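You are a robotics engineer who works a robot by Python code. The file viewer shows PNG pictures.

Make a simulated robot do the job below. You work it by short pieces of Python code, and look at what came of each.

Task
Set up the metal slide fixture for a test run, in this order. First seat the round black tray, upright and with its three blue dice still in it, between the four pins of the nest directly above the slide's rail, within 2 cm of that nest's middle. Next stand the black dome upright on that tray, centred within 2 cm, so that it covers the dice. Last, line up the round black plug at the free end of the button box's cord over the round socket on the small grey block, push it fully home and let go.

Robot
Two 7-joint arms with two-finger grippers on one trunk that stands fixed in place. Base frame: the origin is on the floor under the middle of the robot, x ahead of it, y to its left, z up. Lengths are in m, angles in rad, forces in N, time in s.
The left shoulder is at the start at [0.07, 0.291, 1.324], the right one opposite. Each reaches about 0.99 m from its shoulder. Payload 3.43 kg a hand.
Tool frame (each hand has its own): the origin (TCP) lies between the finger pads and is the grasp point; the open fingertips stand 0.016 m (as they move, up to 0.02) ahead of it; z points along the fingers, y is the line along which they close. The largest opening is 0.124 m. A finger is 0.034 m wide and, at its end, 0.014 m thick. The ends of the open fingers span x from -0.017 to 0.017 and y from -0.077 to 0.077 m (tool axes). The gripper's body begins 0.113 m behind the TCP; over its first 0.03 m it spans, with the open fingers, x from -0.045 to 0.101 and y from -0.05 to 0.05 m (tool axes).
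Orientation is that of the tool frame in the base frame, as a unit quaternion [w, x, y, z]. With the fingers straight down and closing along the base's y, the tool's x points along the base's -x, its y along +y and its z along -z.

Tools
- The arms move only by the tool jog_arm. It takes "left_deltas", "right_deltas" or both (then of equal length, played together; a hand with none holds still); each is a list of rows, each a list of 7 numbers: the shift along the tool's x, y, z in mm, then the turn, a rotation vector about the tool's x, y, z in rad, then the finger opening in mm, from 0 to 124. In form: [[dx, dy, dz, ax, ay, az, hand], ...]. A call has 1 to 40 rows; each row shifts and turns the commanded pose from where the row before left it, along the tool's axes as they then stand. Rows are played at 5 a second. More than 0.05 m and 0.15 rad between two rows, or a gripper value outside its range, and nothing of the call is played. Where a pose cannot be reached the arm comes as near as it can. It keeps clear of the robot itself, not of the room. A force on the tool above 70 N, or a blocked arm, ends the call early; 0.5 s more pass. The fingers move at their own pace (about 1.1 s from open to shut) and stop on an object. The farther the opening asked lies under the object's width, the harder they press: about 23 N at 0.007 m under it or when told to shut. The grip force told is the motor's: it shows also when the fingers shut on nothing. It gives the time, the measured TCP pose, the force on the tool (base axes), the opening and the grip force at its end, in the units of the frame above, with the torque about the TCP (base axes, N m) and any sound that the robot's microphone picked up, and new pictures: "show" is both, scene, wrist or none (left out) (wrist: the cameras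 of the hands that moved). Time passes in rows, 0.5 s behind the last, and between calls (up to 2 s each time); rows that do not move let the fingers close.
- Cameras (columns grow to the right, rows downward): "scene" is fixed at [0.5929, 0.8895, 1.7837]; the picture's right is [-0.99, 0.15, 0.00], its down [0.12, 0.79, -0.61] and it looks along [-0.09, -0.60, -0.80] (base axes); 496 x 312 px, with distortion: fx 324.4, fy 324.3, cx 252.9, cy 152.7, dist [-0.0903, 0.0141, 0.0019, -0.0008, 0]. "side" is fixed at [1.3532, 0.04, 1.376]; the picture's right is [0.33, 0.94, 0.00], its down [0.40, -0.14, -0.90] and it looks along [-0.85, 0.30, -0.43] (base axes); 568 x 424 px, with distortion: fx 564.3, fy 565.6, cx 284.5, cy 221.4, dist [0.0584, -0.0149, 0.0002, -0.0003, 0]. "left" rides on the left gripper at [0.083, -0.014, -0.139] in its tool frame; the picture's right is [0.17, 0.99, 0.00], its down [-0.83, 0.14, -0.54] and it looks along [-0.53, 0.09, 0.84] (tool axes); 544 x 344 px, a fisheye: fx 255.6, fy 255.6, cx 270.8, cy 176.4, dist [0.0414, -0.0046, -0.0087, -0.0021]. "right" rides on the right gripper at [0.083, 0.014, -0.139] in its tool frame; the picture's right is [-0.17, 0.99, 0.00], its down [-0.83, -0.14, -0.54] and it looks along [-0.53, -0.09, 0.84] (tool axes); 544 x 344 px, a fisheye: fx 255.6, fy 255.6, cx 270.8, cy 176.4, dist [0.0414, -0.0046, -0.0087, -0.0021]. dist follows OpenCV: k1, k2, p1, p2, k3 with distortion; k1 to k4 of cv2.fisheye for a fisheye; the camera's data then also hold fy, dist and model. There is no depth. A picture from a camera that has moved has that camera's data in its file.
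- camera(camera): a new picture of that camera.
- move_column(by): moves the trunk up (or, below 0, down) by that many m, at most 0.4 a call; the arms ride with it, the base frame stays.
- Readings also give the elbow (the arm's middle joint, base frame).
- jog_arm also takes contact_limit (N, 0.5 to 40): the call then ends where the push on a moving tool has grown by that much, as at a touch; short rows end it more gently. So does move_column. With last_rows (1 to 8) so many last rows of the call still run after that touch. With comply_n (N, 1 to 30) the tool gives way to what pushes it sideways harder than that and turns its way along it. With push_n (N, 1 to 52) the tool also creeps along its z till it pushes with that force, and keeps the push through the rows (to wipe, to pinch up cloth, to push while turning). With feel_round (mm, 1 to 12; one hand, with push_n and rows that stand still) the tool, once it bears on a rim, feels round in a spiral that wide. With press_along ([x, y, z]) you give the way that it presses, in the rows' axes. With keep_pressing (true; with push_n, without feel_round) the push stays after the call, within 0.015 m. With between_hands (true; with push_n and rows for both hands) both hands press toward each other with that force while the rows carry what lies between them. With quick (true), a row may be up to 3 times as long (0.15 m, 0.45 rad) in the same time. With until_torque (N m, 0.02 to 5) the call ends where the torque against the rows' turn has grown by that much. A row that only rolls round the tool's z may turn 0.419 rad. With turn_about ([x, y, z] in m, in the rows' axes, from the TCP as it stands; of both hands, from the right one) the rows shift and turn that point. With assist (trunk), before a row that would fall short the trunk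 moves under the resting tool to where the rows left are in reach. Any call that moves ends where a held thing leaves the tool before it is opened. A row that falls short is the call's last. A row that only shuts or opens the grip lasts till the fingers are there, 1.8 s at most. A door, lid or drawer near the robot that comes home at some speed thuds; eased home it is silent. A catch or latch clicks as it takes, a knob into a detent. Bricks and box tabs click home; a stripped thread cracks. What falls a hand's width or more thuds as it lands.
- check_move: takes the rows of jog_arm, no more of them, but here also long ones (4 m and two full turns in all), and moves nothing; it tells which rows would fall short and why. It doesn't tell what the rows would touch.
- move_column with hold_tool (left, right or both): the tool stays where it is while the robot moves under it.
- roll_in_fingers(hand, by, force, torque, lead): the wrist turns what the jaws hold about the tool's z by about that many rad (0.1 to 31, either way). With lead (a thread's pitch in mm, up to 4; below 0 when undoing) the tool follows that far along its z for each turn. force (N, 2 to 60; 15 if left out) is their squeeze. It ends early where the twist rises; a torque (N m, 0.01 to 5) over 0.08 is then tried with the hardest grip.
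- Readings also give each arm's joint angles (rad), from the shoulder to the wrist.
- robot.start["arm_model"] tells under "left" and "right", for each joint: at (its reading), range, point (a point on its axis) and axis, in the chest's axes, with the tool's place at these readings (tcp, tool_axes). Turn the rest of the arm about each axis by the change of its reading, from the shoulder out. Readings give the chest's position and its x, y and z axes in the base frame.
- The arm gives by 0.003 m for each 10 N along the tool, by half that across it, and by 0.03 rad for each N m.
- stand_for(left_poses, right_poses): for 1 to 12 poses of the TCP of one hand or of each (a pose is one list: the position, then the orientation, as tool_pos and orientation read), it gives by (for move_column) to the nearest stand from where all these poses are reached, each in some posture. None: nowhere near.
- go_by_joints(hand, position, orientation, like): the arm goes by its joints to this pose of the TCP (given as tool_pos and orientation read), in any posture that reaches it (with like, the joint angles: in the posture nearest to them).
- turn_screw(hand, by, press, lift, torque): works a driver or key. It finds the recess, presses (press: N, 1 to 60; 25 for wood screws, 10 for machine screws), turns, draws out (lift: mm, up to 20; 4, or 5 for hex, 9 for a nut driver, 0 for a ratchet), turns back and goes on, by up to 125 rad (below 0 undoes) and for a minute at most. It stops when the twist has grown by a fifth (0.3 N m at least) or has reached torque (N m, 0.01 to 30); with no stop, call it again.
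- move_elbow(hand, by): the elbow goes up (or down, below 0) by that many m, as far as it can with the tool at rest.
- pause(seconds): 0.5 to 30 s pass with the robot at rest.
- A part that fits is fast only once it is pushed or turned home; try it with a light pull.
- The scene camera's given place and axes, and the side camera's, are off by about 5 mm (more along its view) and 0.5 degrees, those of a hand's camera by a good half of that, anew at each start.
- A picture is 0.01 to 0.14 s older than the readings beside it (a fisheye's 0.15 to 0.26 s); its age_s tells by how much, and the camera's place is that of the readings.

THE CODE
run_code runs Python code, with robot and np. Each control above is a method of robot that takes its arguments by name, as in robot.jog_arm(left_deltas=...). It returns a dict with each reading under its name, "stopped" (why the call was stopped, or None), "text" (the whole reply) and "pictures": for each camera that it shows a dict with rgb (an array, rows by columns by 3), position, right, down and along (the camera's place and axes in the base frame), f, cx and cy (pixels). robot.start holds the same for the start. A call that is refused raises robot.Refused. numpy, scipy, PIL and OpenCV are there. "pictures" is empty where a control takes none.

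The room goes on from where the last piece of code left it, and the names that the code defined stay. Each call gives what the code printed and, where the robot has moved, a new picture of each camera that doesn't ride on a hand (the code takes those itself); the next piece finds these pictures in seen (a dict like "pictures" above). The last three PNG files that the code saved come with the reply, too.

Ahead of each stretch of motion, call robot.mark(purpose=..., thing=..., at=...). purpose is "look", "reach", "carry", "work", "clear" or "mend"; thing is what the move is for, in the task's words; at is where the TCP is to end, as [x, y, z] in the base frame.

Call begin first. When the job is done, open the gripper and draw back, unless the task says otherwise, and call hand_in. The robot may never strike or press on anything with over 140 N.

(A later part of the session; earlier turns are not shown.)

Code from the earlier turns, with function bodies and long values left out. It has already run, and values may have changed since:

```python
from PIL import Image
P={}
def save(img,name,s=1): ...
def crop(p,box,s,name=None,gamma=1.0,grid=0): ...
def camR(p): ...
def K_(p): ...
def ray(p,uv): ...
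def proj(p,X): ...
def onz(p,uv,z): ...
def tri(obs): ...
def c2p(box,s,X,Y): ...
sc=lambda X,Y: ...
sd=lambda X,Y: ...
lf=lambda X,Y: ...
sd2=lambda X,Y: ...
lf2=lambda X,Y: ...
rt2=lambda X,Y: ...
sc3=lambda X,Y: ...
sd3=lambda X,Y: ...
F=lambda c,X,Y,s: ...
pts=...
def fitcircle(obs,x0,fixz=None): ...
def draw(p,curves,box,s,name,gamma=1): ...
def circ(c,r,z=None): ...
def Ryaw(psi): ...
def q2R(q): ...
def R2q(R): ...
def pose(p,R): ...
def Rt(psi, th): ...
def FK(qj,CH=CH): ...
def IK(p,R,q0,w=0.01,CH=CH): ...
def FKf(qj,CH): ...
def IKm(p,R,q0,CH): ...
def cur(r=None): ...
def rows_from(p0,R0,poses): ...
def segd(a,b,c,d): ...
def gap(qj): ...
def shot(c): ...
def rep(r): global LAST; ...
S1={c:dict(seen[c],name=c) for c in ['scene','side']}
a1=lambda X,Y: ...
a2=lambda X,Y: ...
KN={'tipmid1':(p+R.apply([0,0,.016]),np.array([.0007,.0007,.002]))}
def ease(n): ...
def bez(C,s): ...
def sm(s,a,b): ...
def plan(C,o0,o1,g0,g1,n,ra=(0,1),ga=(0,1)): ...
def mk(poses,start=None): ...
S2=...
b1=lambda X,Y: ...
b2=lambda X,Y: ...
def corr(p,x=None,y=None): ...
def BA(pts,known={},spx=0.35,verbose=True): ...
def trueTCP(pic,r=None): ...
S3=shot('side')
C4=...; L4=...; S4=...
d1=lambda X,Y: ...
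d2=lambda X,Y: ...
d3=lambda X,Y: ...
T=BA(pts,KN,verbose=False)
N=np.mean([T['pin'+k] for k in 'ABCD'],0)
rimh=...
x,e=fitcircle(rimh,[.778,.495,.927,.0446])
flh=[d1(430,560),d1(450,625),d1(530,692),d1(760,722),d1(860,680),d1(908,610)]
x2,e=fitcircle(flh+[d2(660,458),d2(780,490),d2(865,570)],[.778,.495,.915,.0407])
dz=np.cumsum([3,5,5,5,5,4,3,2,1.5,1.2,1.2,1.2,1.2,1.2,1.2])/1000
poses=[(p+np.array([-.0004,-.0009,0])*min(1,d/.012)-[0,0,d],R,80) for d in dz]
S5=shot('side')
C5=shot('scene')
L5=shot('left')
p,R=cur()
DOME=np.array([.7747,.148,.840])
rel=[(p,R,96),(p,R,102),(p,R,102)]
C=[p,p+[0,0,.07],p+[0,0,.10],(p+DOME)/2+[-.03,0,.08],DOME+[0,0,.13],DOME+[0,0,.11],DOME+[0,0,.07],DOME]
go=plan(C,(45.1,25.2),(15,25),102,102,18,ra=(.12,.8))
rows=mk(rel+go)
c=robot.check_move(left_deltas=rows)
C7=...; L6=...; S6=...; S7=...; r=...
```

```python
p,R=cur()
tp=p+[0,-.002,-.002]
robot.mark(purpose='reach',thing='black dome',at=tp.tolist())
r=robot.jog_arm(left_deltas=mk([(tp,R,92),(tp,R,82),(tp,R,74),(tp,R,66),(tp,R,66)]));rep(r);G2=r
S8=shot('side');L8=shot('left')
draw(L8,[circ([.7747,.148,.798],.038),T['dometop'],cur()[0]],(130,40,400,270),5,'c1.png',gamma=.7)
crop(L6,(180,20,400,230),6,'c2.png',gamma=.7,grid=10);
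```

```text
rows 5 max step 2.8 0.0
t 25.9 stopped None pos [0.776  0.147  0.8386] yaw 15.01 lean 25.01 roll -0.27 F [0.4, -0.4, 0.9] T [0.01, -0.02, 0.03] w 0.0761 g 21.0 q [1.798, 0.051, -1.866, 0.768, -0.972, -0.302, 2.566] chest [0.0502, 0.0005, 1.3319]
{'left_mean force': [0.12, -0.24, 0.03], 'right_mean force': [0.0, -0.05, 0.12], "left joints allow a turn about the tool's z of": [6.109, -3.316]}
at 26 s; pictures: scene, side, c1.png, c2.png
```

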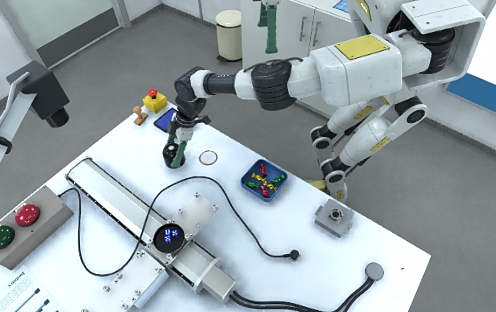

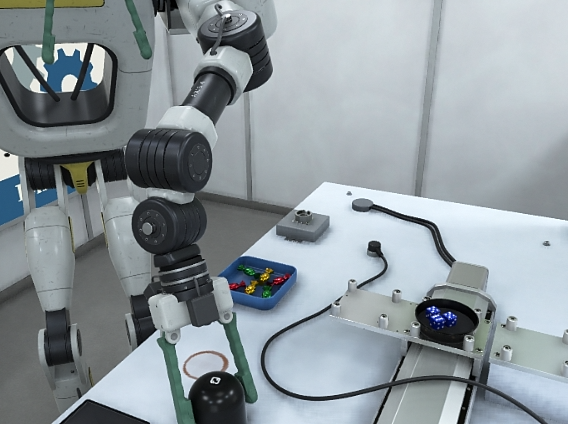

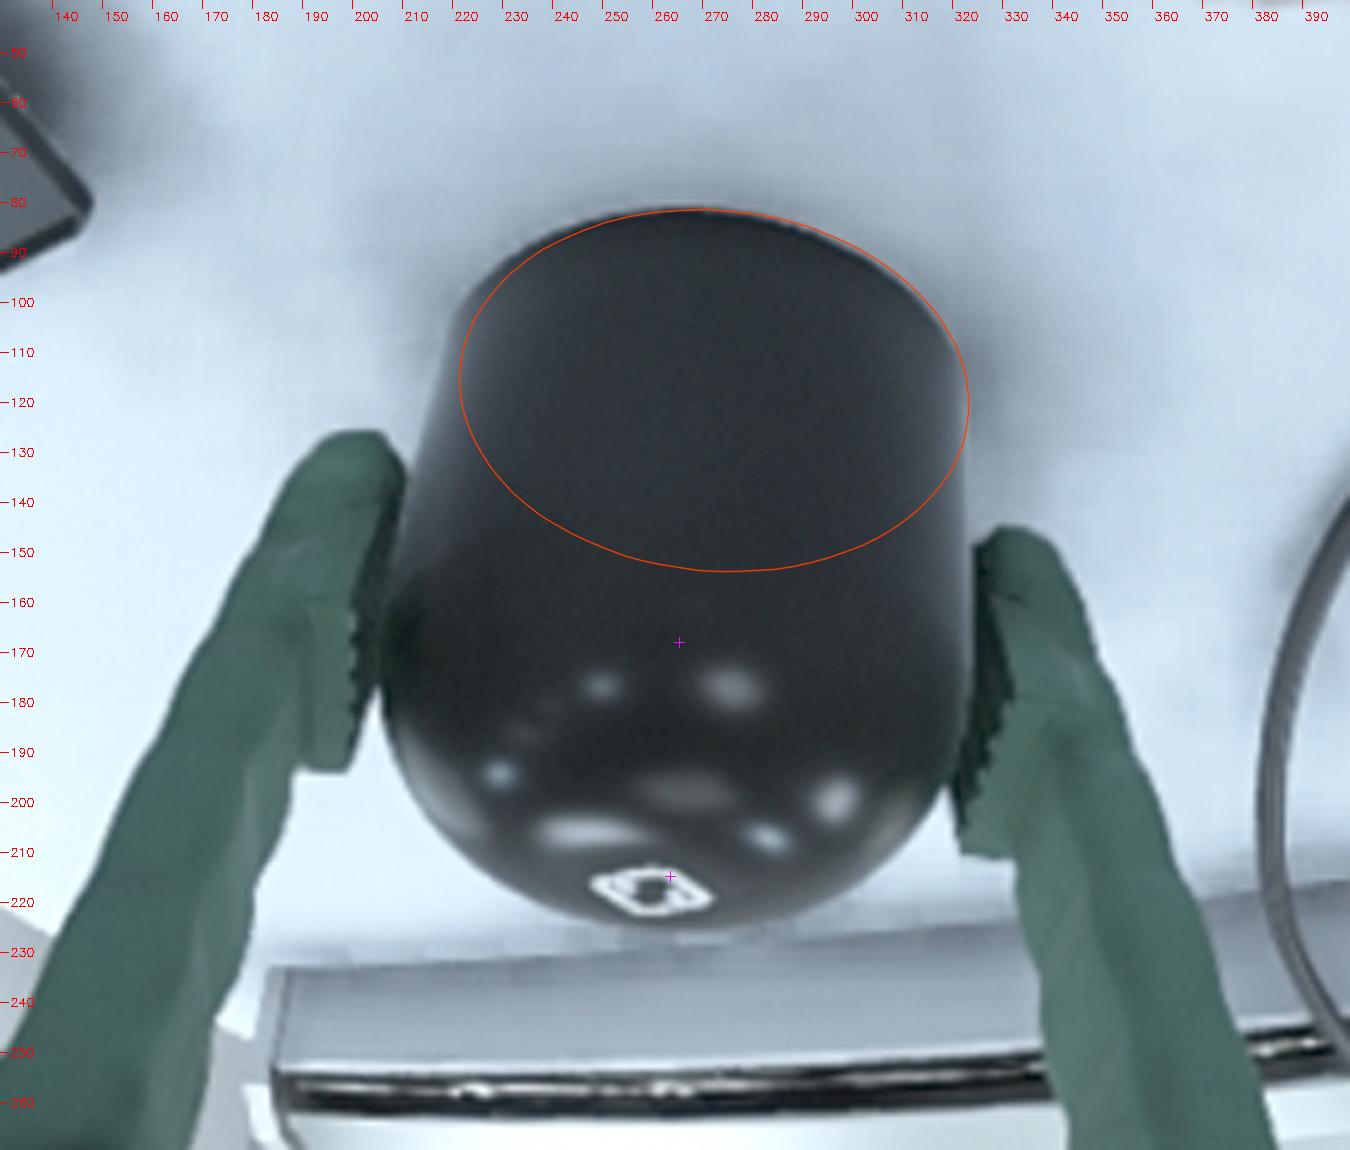

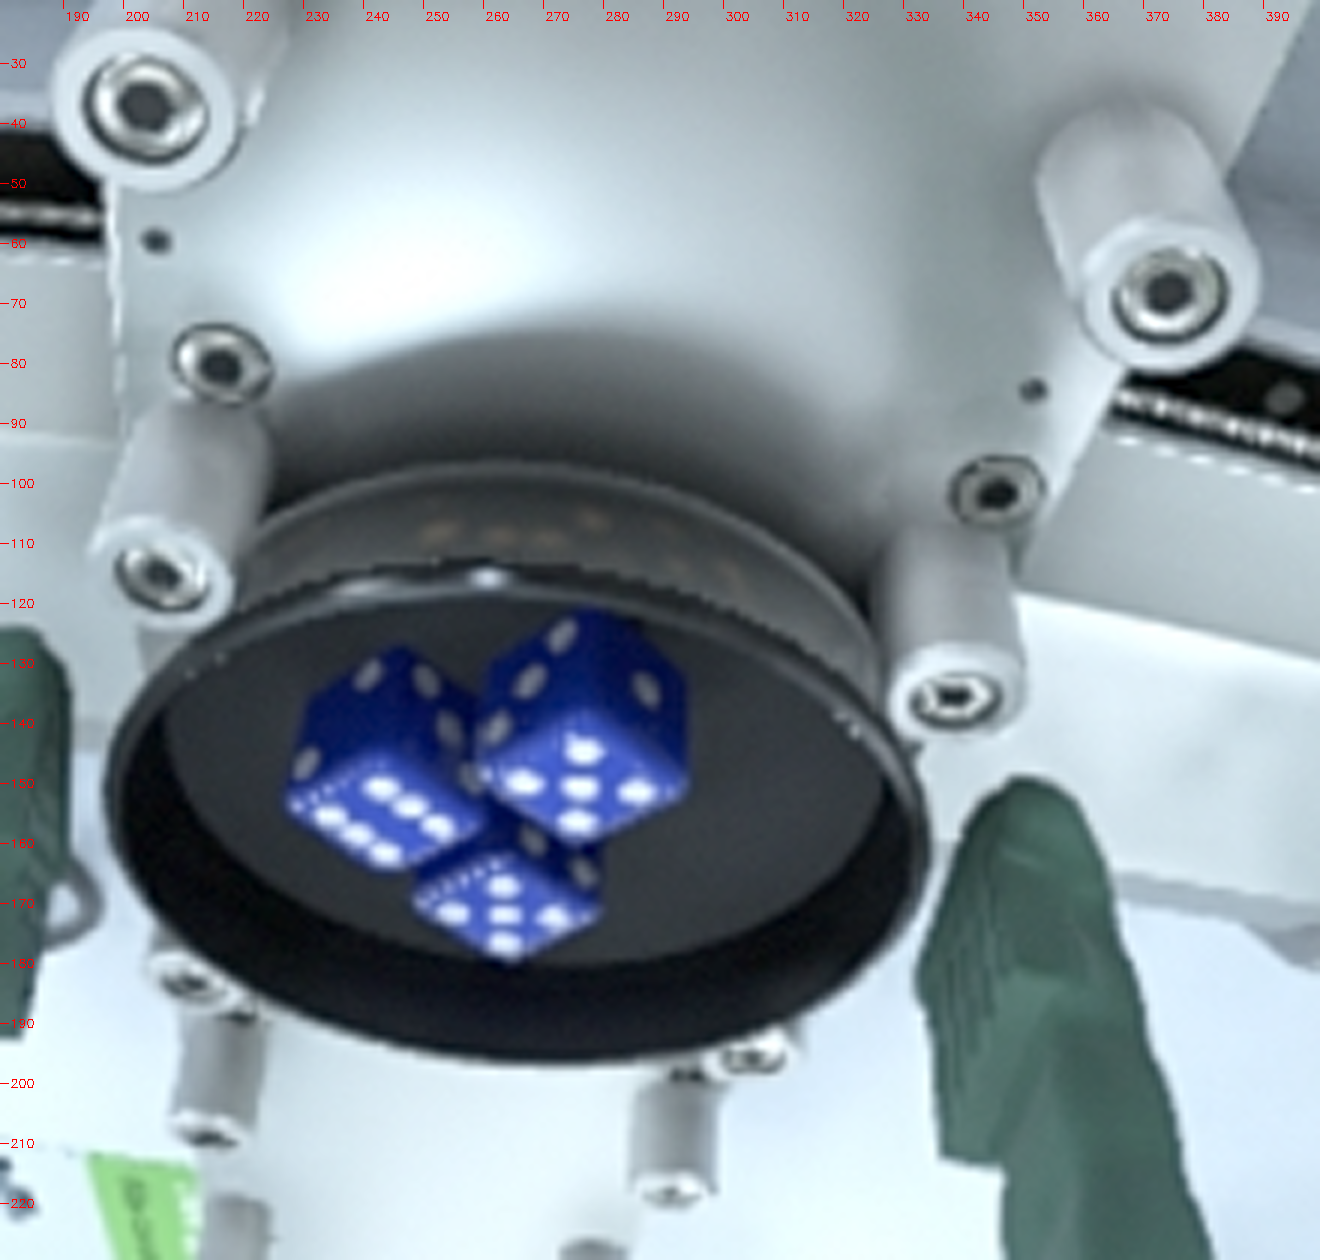

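```python
e1=lambda X,Y:(L6,c2p((180,20),6,X,Y));e2=lambda X,Y:(S7,c2p((390,280),10,X,Y));e3=lambda X,Y:(C7,c2p((130,205),14,X,Y))
for k,o in {'pinA':e1(162,575),'pinB':e1(955,695),'pinF':e1(1170,295),'pinE':e1(145,109),'scrA':e1(222,365),'scrB':e1(996,493),'hA':e1(156,241),'hB':e1(1033,390),'pinC':e1(750,1054),'pinD':e1(194,982),'pinI':e1(209,1134),'pinJ':e1(670,1192)}.items(): pts[k].append(o)
pts['die3n']=[e1(504,915),e2(597,348),e3(524,467)];pts['die2n']=[e1(580,787),e2(433,294),e3(626,392)];pts['die1n']=[e1(383,820),e2(476,376),e3(524,378)]
T=BA(pts,KN,verbose=False)
N=np.mean([T['pin'+k] for k in 'ABCD'],0);print('N',N)
rimn=[e1(105,795),e1(932,850),e1(550,1067),e1(350,1036),e1(850,982),e1(150,905),e2(251,325),e2(889,420),e2(520,186),e2(720,228),e2(810,285),e3(325,495),e3(400,335),e3(690,295)]
xr,e=fitcircle(rimn,[.778,.495,.895,.0446]);print('rim',xr,e,xr[:3]-N)
fln=[e1(163,720),e1(195,820),e1(300,910),e1(620,965),e1(800,905),e1(880,800),e2(560,277),e2(740,345),e2(848,470),e2(280,375)]
xf,e=fitcircle(fln,[.778,.495,.883,.0406]);print('floor',xf,e)
TC=(xr[:2]+xf[:2])/2
for k in ['die1n','die2n','die3n']: print(k,T[k],T[k][:2]-TC,np.linalg.norm(T[k][:2]-TC))
q=corr(L6)
for uv in [(585,703),(688,788),(476,778),(284,800),(378,748)]:
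    X=onz(q,e1(*uv)[1],T['die2n'][2]-.0005);print(uv,X[:2]-TC,np.linalg.norm(X[:2]-TC))
p,R=cur()
H=np.array([TC[0],TC[1],.951])
C=[p,p+[0,0,.12],p+[0,.03,.17],H+[-.02,-.09,.045],H+[0,0,.025],H]
poses=plan(C,(15,25),(45,25),66,66,18,ra=(.12,.93))
for q_ in poses: print(q_[0].round(3),end=' ')
rows=mk(poses);c=robot.check_move(left_deltas=rows);print(c['text'])
if 'short' not in c['text']:
    robot.mark(purpose='carry',thing='black dome',at=[H[0],H[1],.924])
    r=robot.jog_arm(left_deltas=rows);rep(r)
    S9=shot('side');C9=shot('scene');L9=shot('left')
    draw(L9,[T[k] for k in T if k[:3] in('pin','hol')]+[circ(xr,xr[3])],(150,0,390,240),5,'c1.png',gamma=.6)
    crop(S9,(390,240,510,360),9,'c2.png',gamma=.6,grid=10)
    crop(C9,(130,195,205,275),13,'c3.png',gamma=.6,grid=10)
```

```text
scene [ 0.9 -0.7  8.3] [-0.41 -0.03 -0.12] sd [3.  2.8 3. ]
side [1.9 0.1 1.6] [-0.16 -0.11  0.29] sd [2.3 2.4 2.7]
left [ 3.6 -0.6 -1.7] [-0.42  0.07  0.17] sd [1.  1.4 1.2]
right [-0.2  1.2 -3.9] [0.15 0.05 0.04] sd [1.7 1.9 2.6]
 pic left [0.4013 0.5042 1.2117] [ 0.   0.5 -0.1] [ 0.   -0.03  0.01]
 pic left [0.4444 0.2667 1.062 ] [-0.6  1.1 -1.8] [-0.01  0.08 -0.12]
 pic left [0.6928 0.3905 1.0257] [ 0.4 -0.1  0.6] [-0.03  0.07  0.08]
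 pic left [0.6917 0.3882 0.9884] [ 0.1 -0.  -1.2] [ 0.18 -0.02  0.02]
 pic left [0.4545 0.2122 0.9163] [0.2 0.6 2.2] [-0.   -0.23 -0.  ]
 pic right [0.3429 0.0851 1.3828] [ 0.1 -0.1  0.8] [ 0.06  0.09 -0.  ]
N [0.7775 0.495  0.8913]
rim [0.7767 0.4943 0.8939 0.0447] [ 0.2  0.1  0.3  0.5 -0.6 -0.6  0.1  0.1  0.1  0.4 -0.1  0.2 -0.1 -0. ] [-0.0008 -0.0007  0.0026]
floor [0.7772 0.4944 0.8811 0.0408] [ 0.   0.1  0.2 -0.1  0.2  0.3 -0.  -0.8 -0.3 -0.4]
die1n [0.7799 0.4767 0.8963] [ 0.003  -0.0176] 0.017895235168267683
die2n [0.7596 0.4827 0.8963] [-0.0173 -0.0116] 0.020844983396364168
die3n [0.7799 0.497  0.8965] [0.003  0.0026] 0.003939634021284508
(585, 703) [-0.0245 -0.0211] 0.03233602395243083
(688, 788) [-0.0258 -0.0055] 0.02638184319138645
(476, 778) [-0.0091 -0.0176] 0.01978895453425558
(284, 800) [ 0.0099 -0.0253] 0.02711918681099392
(378, 748) [-0.0039 -0.0263] 0.026624650033502176
[0.776 0.147 0.842] [0.776 0.147 0.852] [0.776 0.148 0.869] [0.776 0.151 0.891] [0.775 0.16  0.917] [0.775 0.178 0.943] [0.773 0.207 0.963] [0.772 0.243 0.975] [0.771 0.281 0.983] [0.77  0.319 0.986] [0.77  0.357 0.986] [0.77  0.392 0.984] [0.771 0.424 0.98 ] [0.772 0.451 0.975] [0.774 0.472 0.969] [0.776 0.487 0.962] [0.777 0.494 0.954] [0.777 0.494 0.951] rows 18 max step 38.8 0.07
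every row is in reach
t 29.8 stopped None pos [0.7755 0.4932 0.9548] yaw 44.8 lean 24.9 roll 0.11 F [0.3, -0.1, -0.6] T [0.01, -0.02, 0.0] w 0.0761 g 21.4 q [1.986, 0.536, -1.82, 0.845, -1.169, -0.234, 2.676] chest [0.0526, -0.0009, 1.3319]
{"left joints allow a turn about the tool's z of": [6.109, -4.189]}
at 30 s; pictures: scene, side, c1.png, c2.png, c3.png
```

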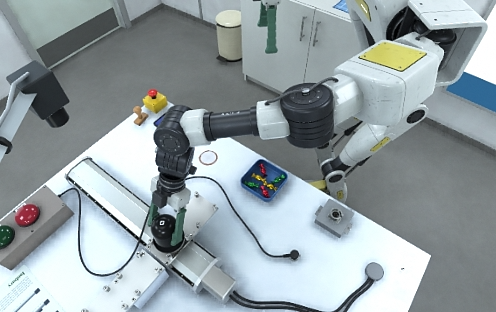

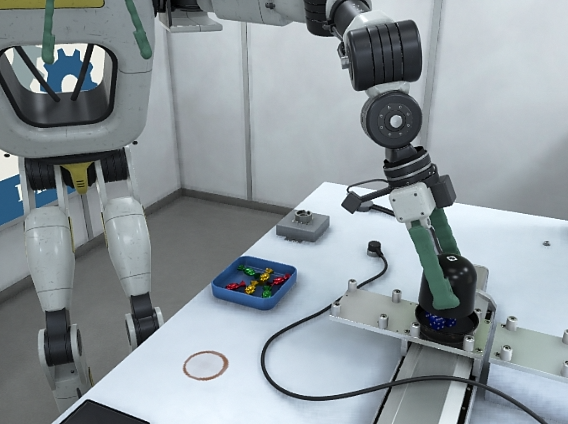

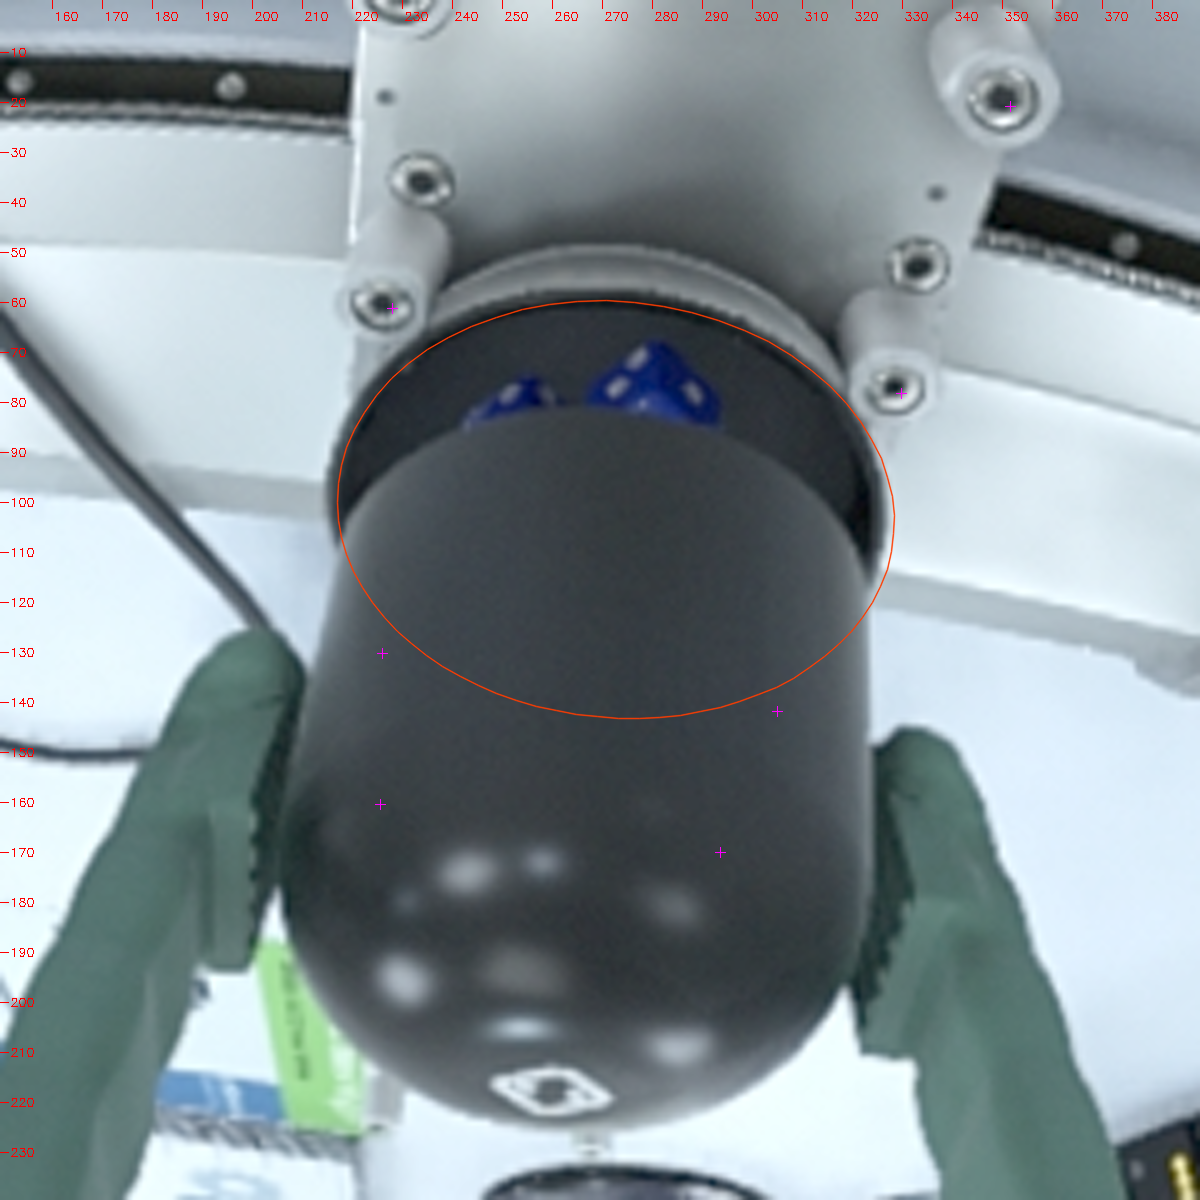

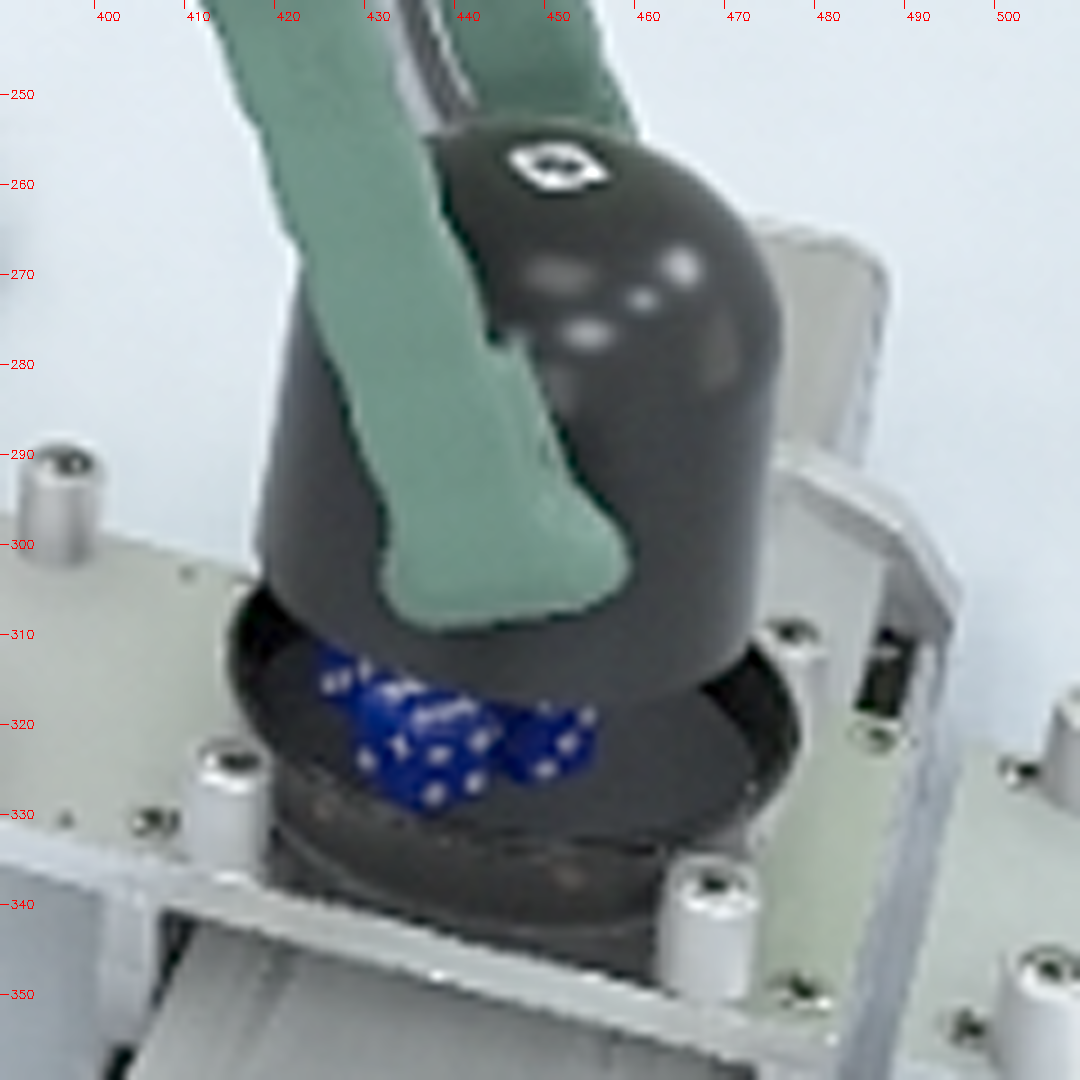

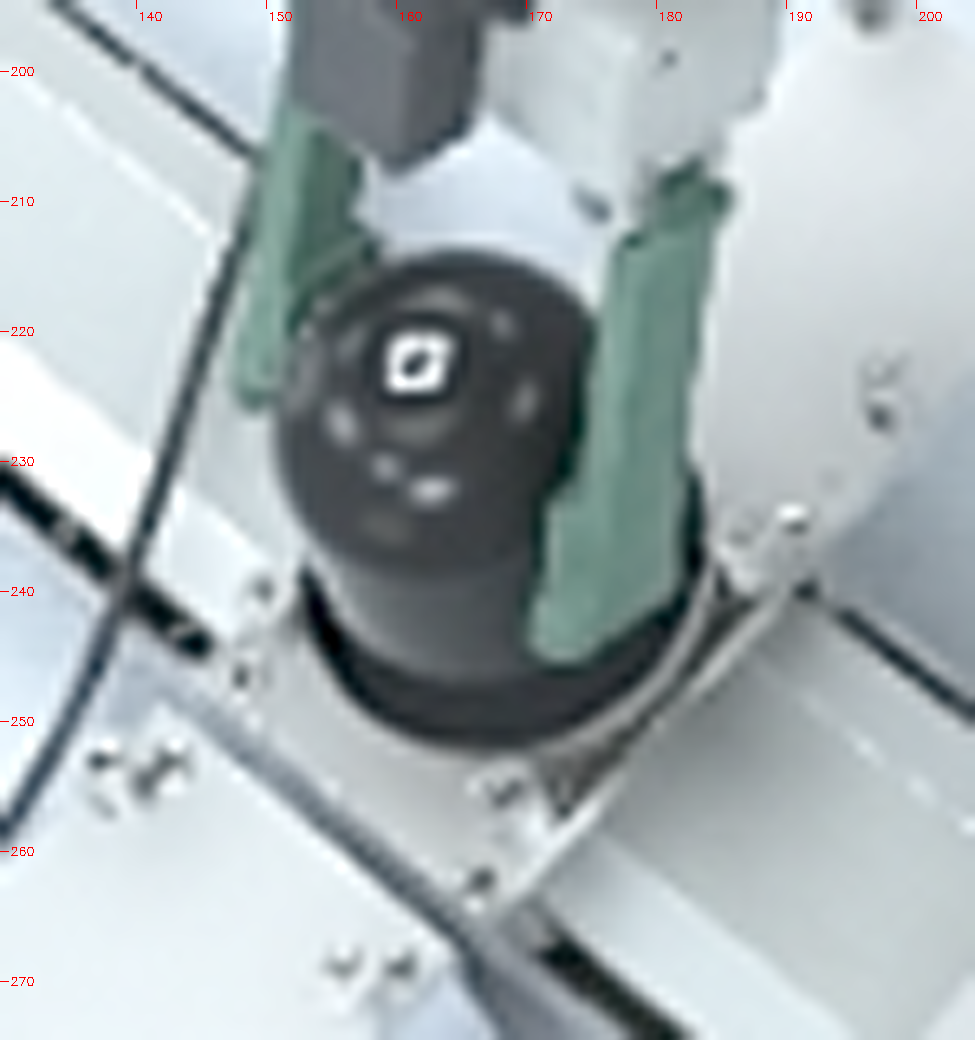

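```python
f1=lambda X,Y:(L9,c2p((150,0),5,X,Y));f2=lambda X,Y:(S9,c2p((390,240),9,X,Y));f3=lambda X,Y:(C9,c2p((130,195),13,X,Y))
for k,o in {'pinA':f1(381,305),'pinB':f1(895,390),'pinF':f1(1002,101),'scrA':f1(422,180),'scrB':f1(917,266),'hA':f1(386,97),'hB':f1(936,193)}.items(): pts[k].append(o)
pts['dometop_h']=[f1(552,1092),f2(557,165),f3(417,363)]
T=BA(pts,KN,verbose=False)
xr,e=fitcircle(rimn+[f1(327,480),f1(886,515)],[.778,.495,.895,.0446]);print('rim',xr,e)
xf,e=fitcircle(fln,[.778,.495,.883,.0406]);print('floor',xf,e)
TC=(xr[:2]+xf[:2])/2
dh=[f1(590,405),f1(465,428),f1(380,480),f1(352,515),f1(722,427),f1(810,487),f1(855,545),f2(255,550),f2(270,592),f2(320,645),f2(440,693),f2(560,706),f2(700,683),f2(745,648),f3(340,630),f3(400,670),f3(480,683)]
xd,e=fitcircle(dh,[.777,.494,.912,.038]);print('dome foot',xd,e,'top',T['dometop_h'])
print('off',xd[:2]-TC,T['dometop_h'][:2]-TC,trueTCP(L9)[0],cur()[0])
```

```text
scene [ 0.7 -0.6  8.6] [-0.41 -0.04 -0.09] sd [2.9 2.8 2.9]
side [ 1.7 -0.8  1.5] [-0.22 -0.1   0.29] sd [2.3 2.4 2.7]
left [ 3.6 -0.7 -1.3] [-0.48  0.07  0.19] sd [1.  1.3 1.1]
right [-0.1  1.2 -3.7] [0.13 0.05 0.04] sd [1.7 1.9 2.5]
 pic left [0.4013 0.5042 1.2117] [-0.   0.4  0.1] [-0.03 -0.03  0.01]
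 pic left [0.4444 0.2667 1.062 ] [-0.6  1.2 -1.6] [-0.01  0.09 -0.13]
 pic left [0.6928 0.3905 1.0257] [ 0.6 -0.5  0.6] [-0.03  0.07  0.07]
 pic left [0.6917 0.3882 0.9884] [ 0.2 -0.4 -1.1] [ 0.2  -0.05  0.01]
 pic left [0.6904 0.3864 1.0474] [-0.2  0.9 -0.6] [0.05 0.04 0.03]
 pic left [0.4545 0.2122 0.9163] [0.3 0.6 2.3] [-0.01 -0.23  0.  ]
 pic right [0.3429 0.0851 1.3828] [ 0.2 -0.1  0.8] [ 0.05  0.08 -0.01]
rim [0.777  0.4941 0.8941 0.0447] [ 0.1  0.2  0.4  0.4 -0.6 -0.7  0.1  0.1  0.1  0.5 -0.   0.2 -0.1 -0.
  0.2 -0.1]
floor [0.7775 0.4943 0.8814 0.0408] [ 0.   0.1  0.2 -0.1  0.2  0.3 -0.  -0.8 -0.3 -0.4]
dome foot [0.7748 0.4922 0.915  0.0391] [-0.4 -0.7 -0.2  0.2  0.5 -0.3  0.2  0.2  0.5  1.   0.3 -0.3 -0.2 -0.3
  0.5  0.  -0.1] top [0.7751 0.4916 0.9896]
off [-0.0025 -0.002 ] [-0.0022 -0.0026] [0.7752 0.4942 0.9542] [0.7755 0.4932 0.9548]
at 30 s; pictures: none, as the robot has not moved
```

```python
p,R=cur()
dz=np.cumsum([3,4.5,4.5,4,4,3,3,2.5,2,1.5,1.2,1.2,1.2,1.2,1.2,1.2])/1000
poses=[(p+np.array([.0019,.0017,0])*min(1,d/.011)-[0,0,d],R,66) for d in dz]
robot.mark(purpose='carry',thing='black dome',at=[.7774,.4949,.921])
r=robot.jog_arm(left_deltas=mk(poses),contact_limit=3);rep(r)
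S10=shot('side');C10=shot('scene');L10=shot('left')
draw(L10,[T[k] for k in T if k[:3] in('pin','hol')]+[circ(xr,xr[3])],(150,0,390,240),5,'c1.png',gamma=.6)
draw(S10,[circ([*TC,.8814],.039),np.array([*TC,.8814+.0748])],(390,240,510,360),9,'c2.png',gamma=.6)
draw(C10,[np.array([*TC,.8814+.0748])],(130,195,205,275),13,'c3.png',gamma=.6);
```

```text
rows 16 max step 4.6 0.0
t 32.8 stopped stopped in row 12 (left hand): the force on the tool changed by as much as was asked; the commanded pose now lies on the row's line, as far along as the tool got pos [0.7781 0.4957 0.9194] yaw 44.8 lean 24.9 roll 0.11 F [0.4, -0.6, 0.2] T [-0.04, -0.04, 0.02] w 0.0761 g 20.6 q [1.923, 0.51, -1.819, 0.775, -1.107, -0.232, 2.641] chest [0.0524, -0.0008, 1.3319]
{"left joints allow a turn about the tool's z of": [6.109, -4.363], 'stopped in row 12 (left hand)': "the force on the tool changed by as much as was asked; the commanded pose now lies on the row's line, as far along as the tool got"}
at 33 s; pictures: scene, side, c1.png, c2.png, c3.png
```

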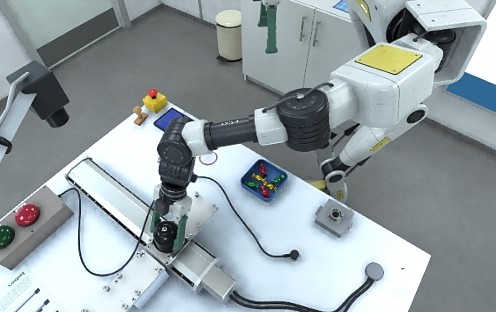

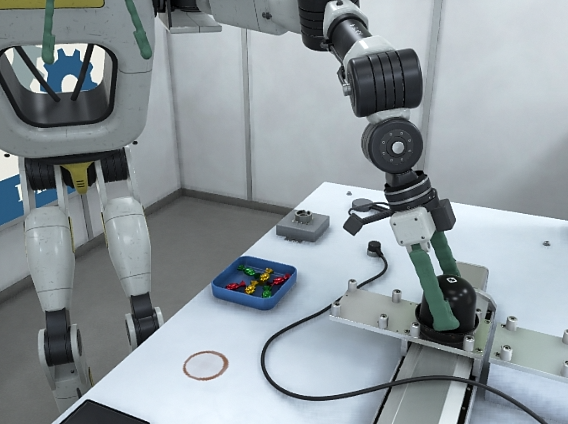

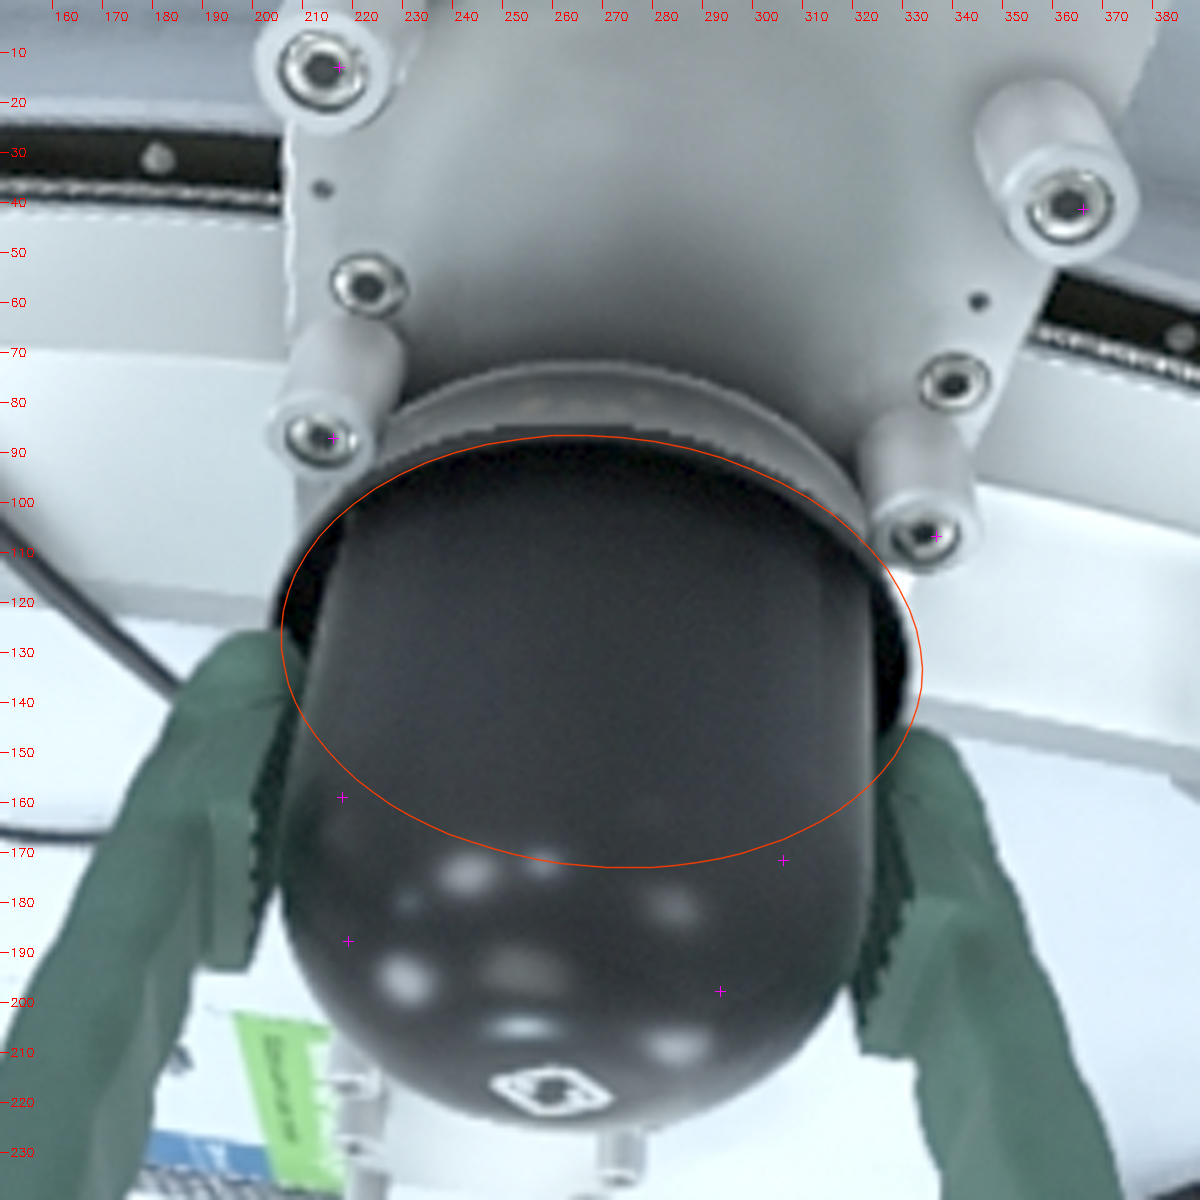

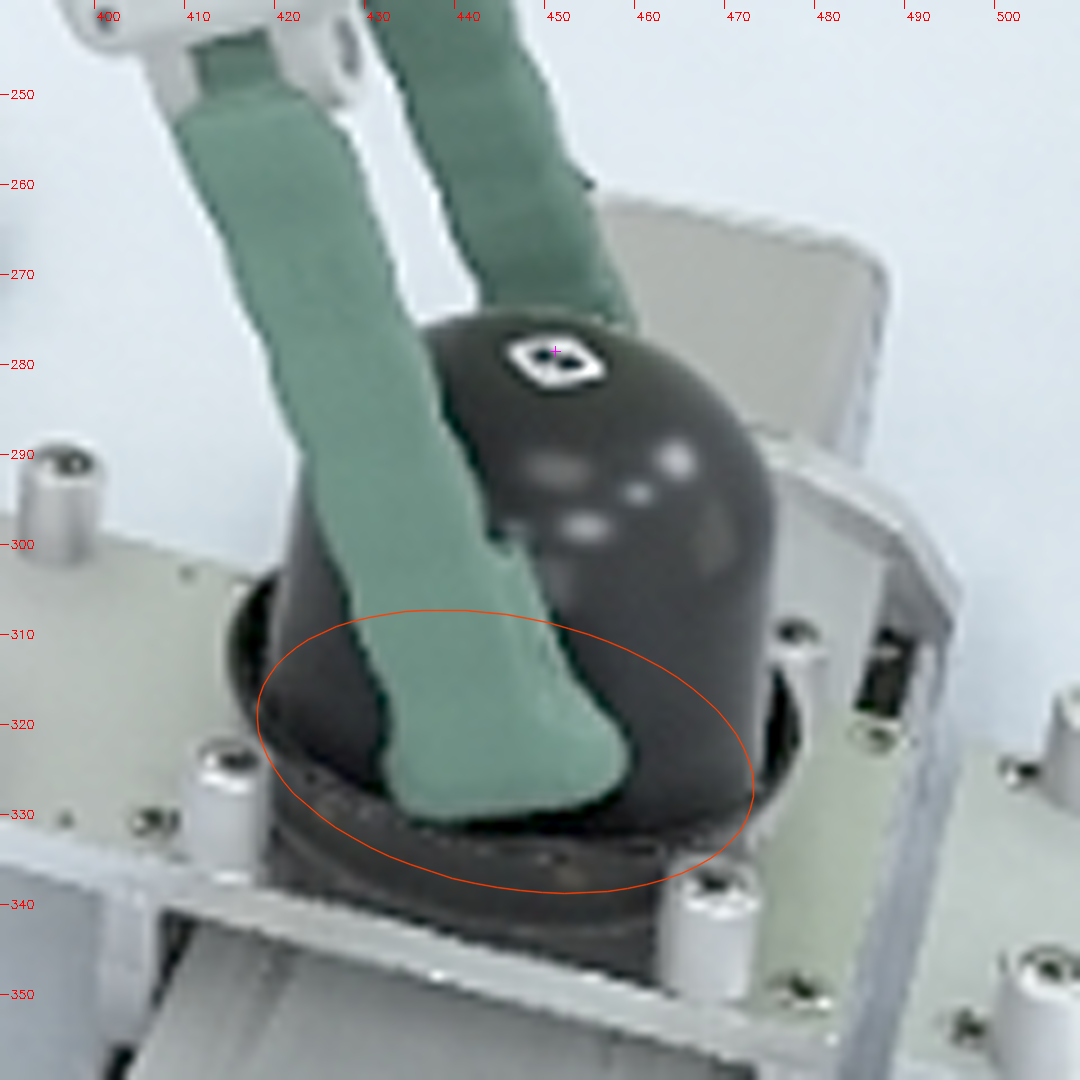

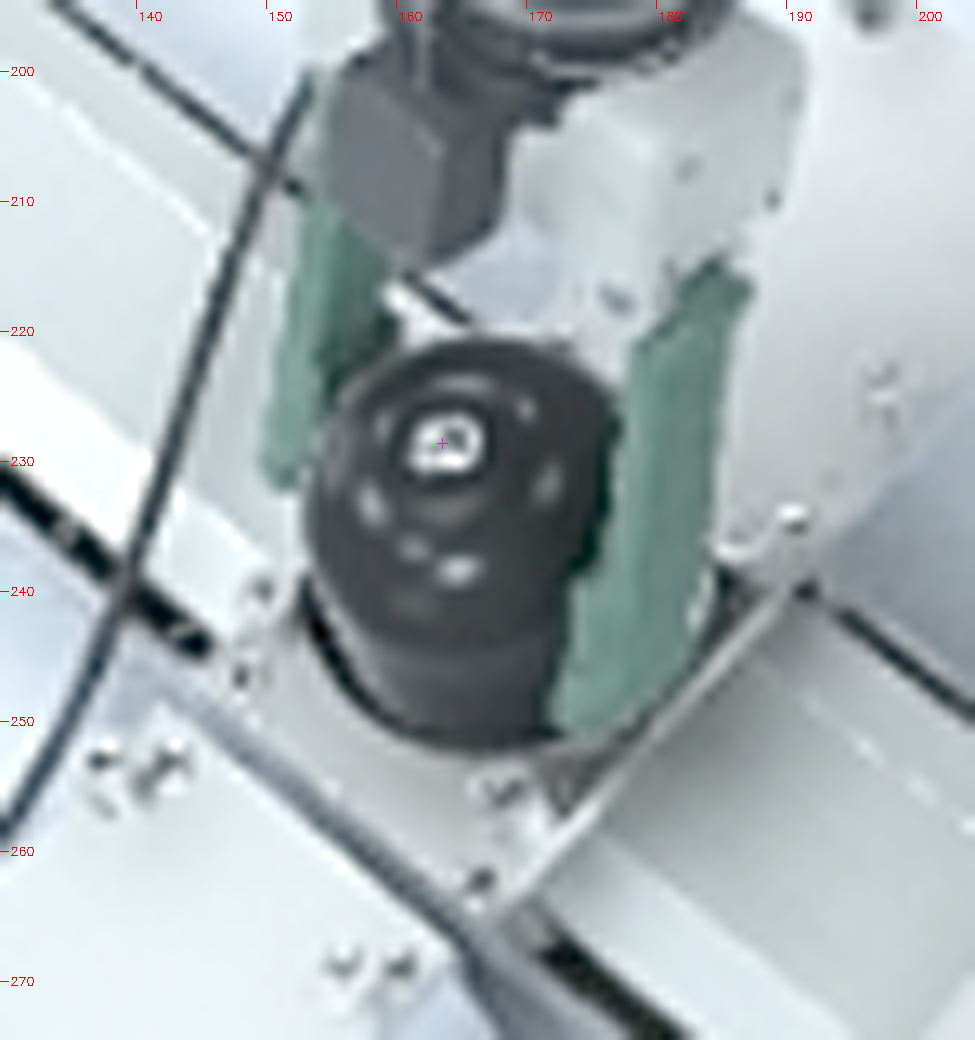

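```python
def avg(ps):
    q=dict(ps[0]);q['rgb']=np.mean([p['rgb'].astype(float) for p in ps],0).round().astype(np.uint8);return q
CA=avg([P['scene'],S1['scene'],C4,C5,C7,C9,C10]);SA=avg([P['side'],S2,S3,S4,S5,S6,S7,S8,S9,S10])
So=T['sock'];Pl=T['plugtop'];print(So,Pl)
def ticks(c,r0,r1): return [np.array([c+[r*np.cos(a),r*np.sin(a),0] for r in (r0,r1*(1.2 if a==0 else 1))]) for a in np.radians(np.arange(0,360,45))]
a=draw(CA,ticks(So,.026,.032),(318,198,353,231),20,'t.png');b=draw(SA,ticks(So,.028,.034),(285,198,322,231),20,'t.png')
Image.fromarray(np.hstack([a,b])).save('c1.png')
a=draw(CA,ticks(Pl,.026,.032),(277,238,310,271),14,'t.png',gamma=.7);b=draw(P['left'],ticks(Pl,.026,.032),(286,22,332,88),7,'t.png',gamma=.7);c=draw(P['right'],ticks(Pl,.026,.032),(449,36,482,69),14,'t.png',gamma=.7)
Image.fromarray(np.hstack([a,b,c])).save('c2.png')
a=crop(P['left'],(292,28,328,74),18,gamma=.7,grid=10);b=crop(SA,(358,232,394,278),18,gamma=.7,grid=10)
Image.fromarray(np.hstack([a,b])).save('c3.png')
import os;os.remove('t.png')
```

```text
[0.2628 0.4692 0.8425] [0.418  0.5692 0.8219]
at 33 s; pictures: c1.png, c2.png, c3.png
```

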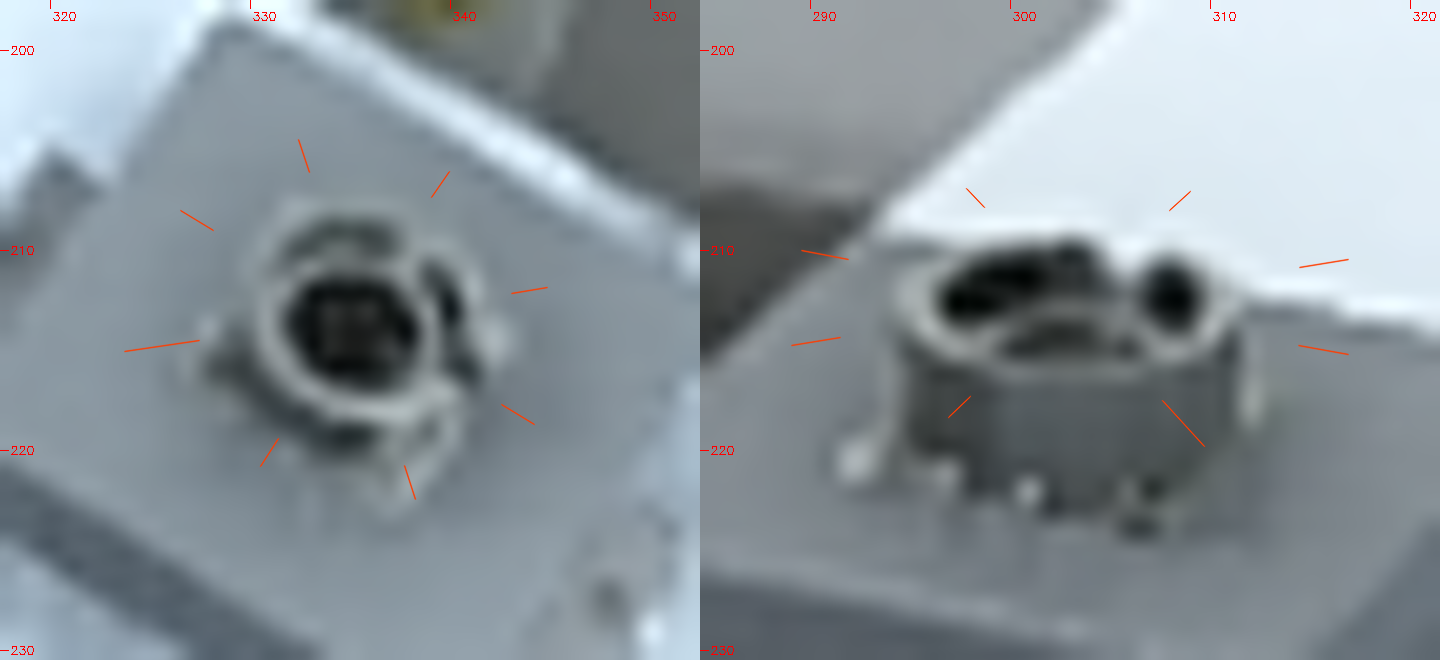

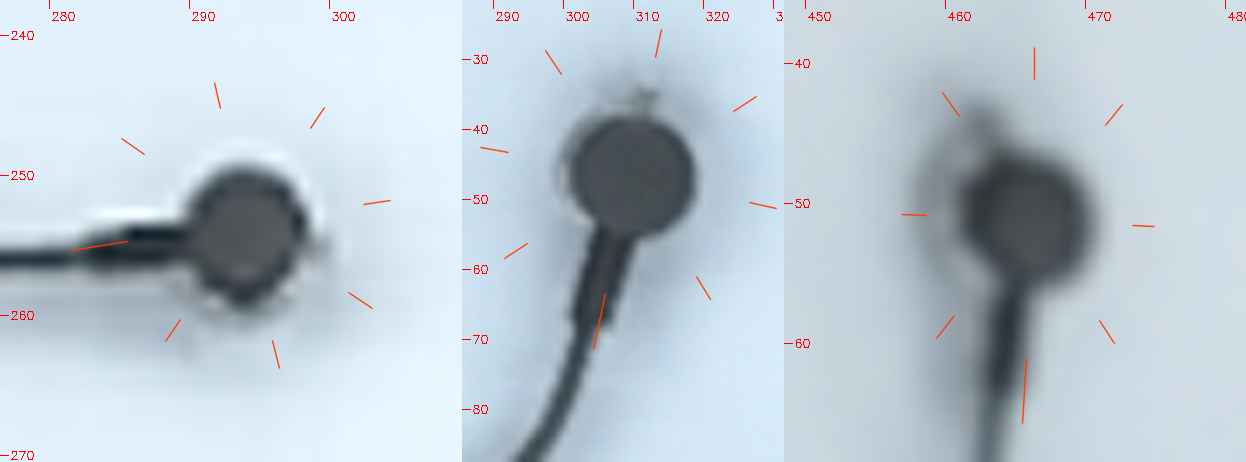

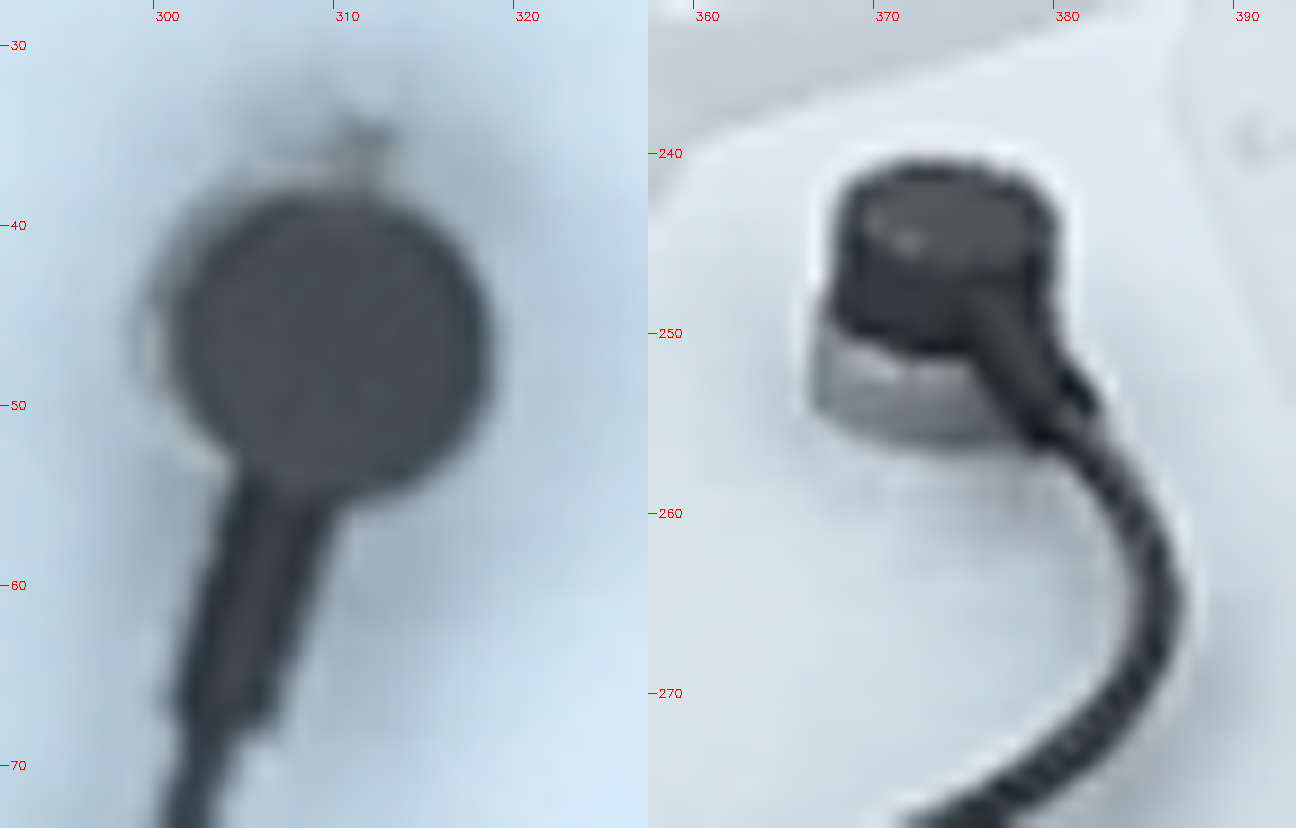

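```python
p,R=cur()
H=np.array([Pl[0],Pl[1],.868])
C=[p,p+[0,0,.07],p+[-.01,-.01,.11],p+[-.12,0,.11],H+[.06,-.01,.12],H+[0,0,.05],H]
go=plan(C,(44.8,24.9),(-2,0),100,50,20,ra=(.12,.85),ga=(.3,.9))
for q_ in go: print(q_[0].round(3),round(q_[2]),end=' ')
rows=mk(go);c=robot.check_move(left_deltas=rows);print(c['text'])
c2=robot.check_move(left_deltas=mk(go+[(H-[0,0,.04],Rt(-2,0),50),(H+[0,0,.03],Rt(-2,0),50),(So+[0,0,.06],Rt(-40,0),50),(So+[0,0,.015],Rt(-45,0),50)]));print(c2['text'])
if 'short' not in c['text']:
    robot.mark(purpose='clear',thing='black dome',at=p.tolist())
    r=robot.jog_arm(left_deltas=[[0,0,0,0,0,0,100]]);rep(r)
    if r['left_gripper_width']>.095:
        robot.mark(purpose='reach',thing='round black plug',at=[H[0],H[1],.832])
        r=robot.jog_arm(left_deltas=mk(go));rep(r)
        S11=shot('side');C11=shot('scene');R11=shot('right');L11=shot('left')
        draw(L11,[circ(Pl,.0135),cur()[0]],(190,60,350,220),7,'c1.png',gamma=.7)
        draw(S11,[Pl,cur()[0]],(340,185,410,270),12,'c2.png',gamma=.7)
        crop(S11,(390,255,510,360),9,'c3.png',gamma=.6,grid=10)
```

```text
[0.778 0.496 0.922] 100 [0.778 0.496 0.931] 100 [0.777 0.495 0.945] 100 [0.773 0.495 0.964] 100 [0.76  0.494 0.985] 100 [0.735 0.496 0.999] 100 [0.704 0.501 1.005] 100 [0.67  0.507 1.006] 98 [0.635 0.515 1.002] 92 [0.599 0.523 0.995] 85 [0.564 0.532 0.986] 77 [0.531 0.54  0.974] 69 [0.5   0.548 0.959] 62 [0.473 0.555 0.944] 56 [0.451 0.561 0.927] 52 [0.434 0.565 0.909] 50 [0.424 0.568 0.893] 50 [0.419 0.569 0.88 ] 50 [0.418 0.569 0.871] 50 [0.418 0.569 0.868] 50 rows 20 max step 37.4 0.123
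every row is in reach
rows 24 max step 184.7 0.663
every row is in reach
t 33.5 stopped None pos [0.7781 0.4957 0.9194] yaw 44.8 lean 24.9 roll 0.11 F [0.1, 0.2, -0.7] T [-0.02, 0.03, -0.04] w 0.0999 g 0.1 q [1.923, 0.511, -1.819, 0.775, -1.107, -0.232, 2.641] chest [0.0524, -0.0007, 1.3319]
{'left_mean force': [0.1, 0.08, 0.19], 'right_mean force': [0.19, -0.22, 0.15], "left joints allow a turn about the tool's z of": [6.109, -4.363]}
rows 20 max step 37.4 0.123
t 37.8 stopped None pos [0.4164 0.5667 0.8673] yaw -1.72 lean 0.11 roll -0.11 F [-0.1, -0.8, 0.2] T [0.03, 0.01, 0.01] w 0.0497 g 0.0 q [1.911, 1.354, -1.894, 1.792, -1.166, -0.108, 1.962] chest [0.0514, -0.0001, 1.3327]
{"left joints allow a turn about the tool's z of": [5.061, -1.047]}
at 38 s; pictures: scene, side, c1.png, c2.png, c3.png
```

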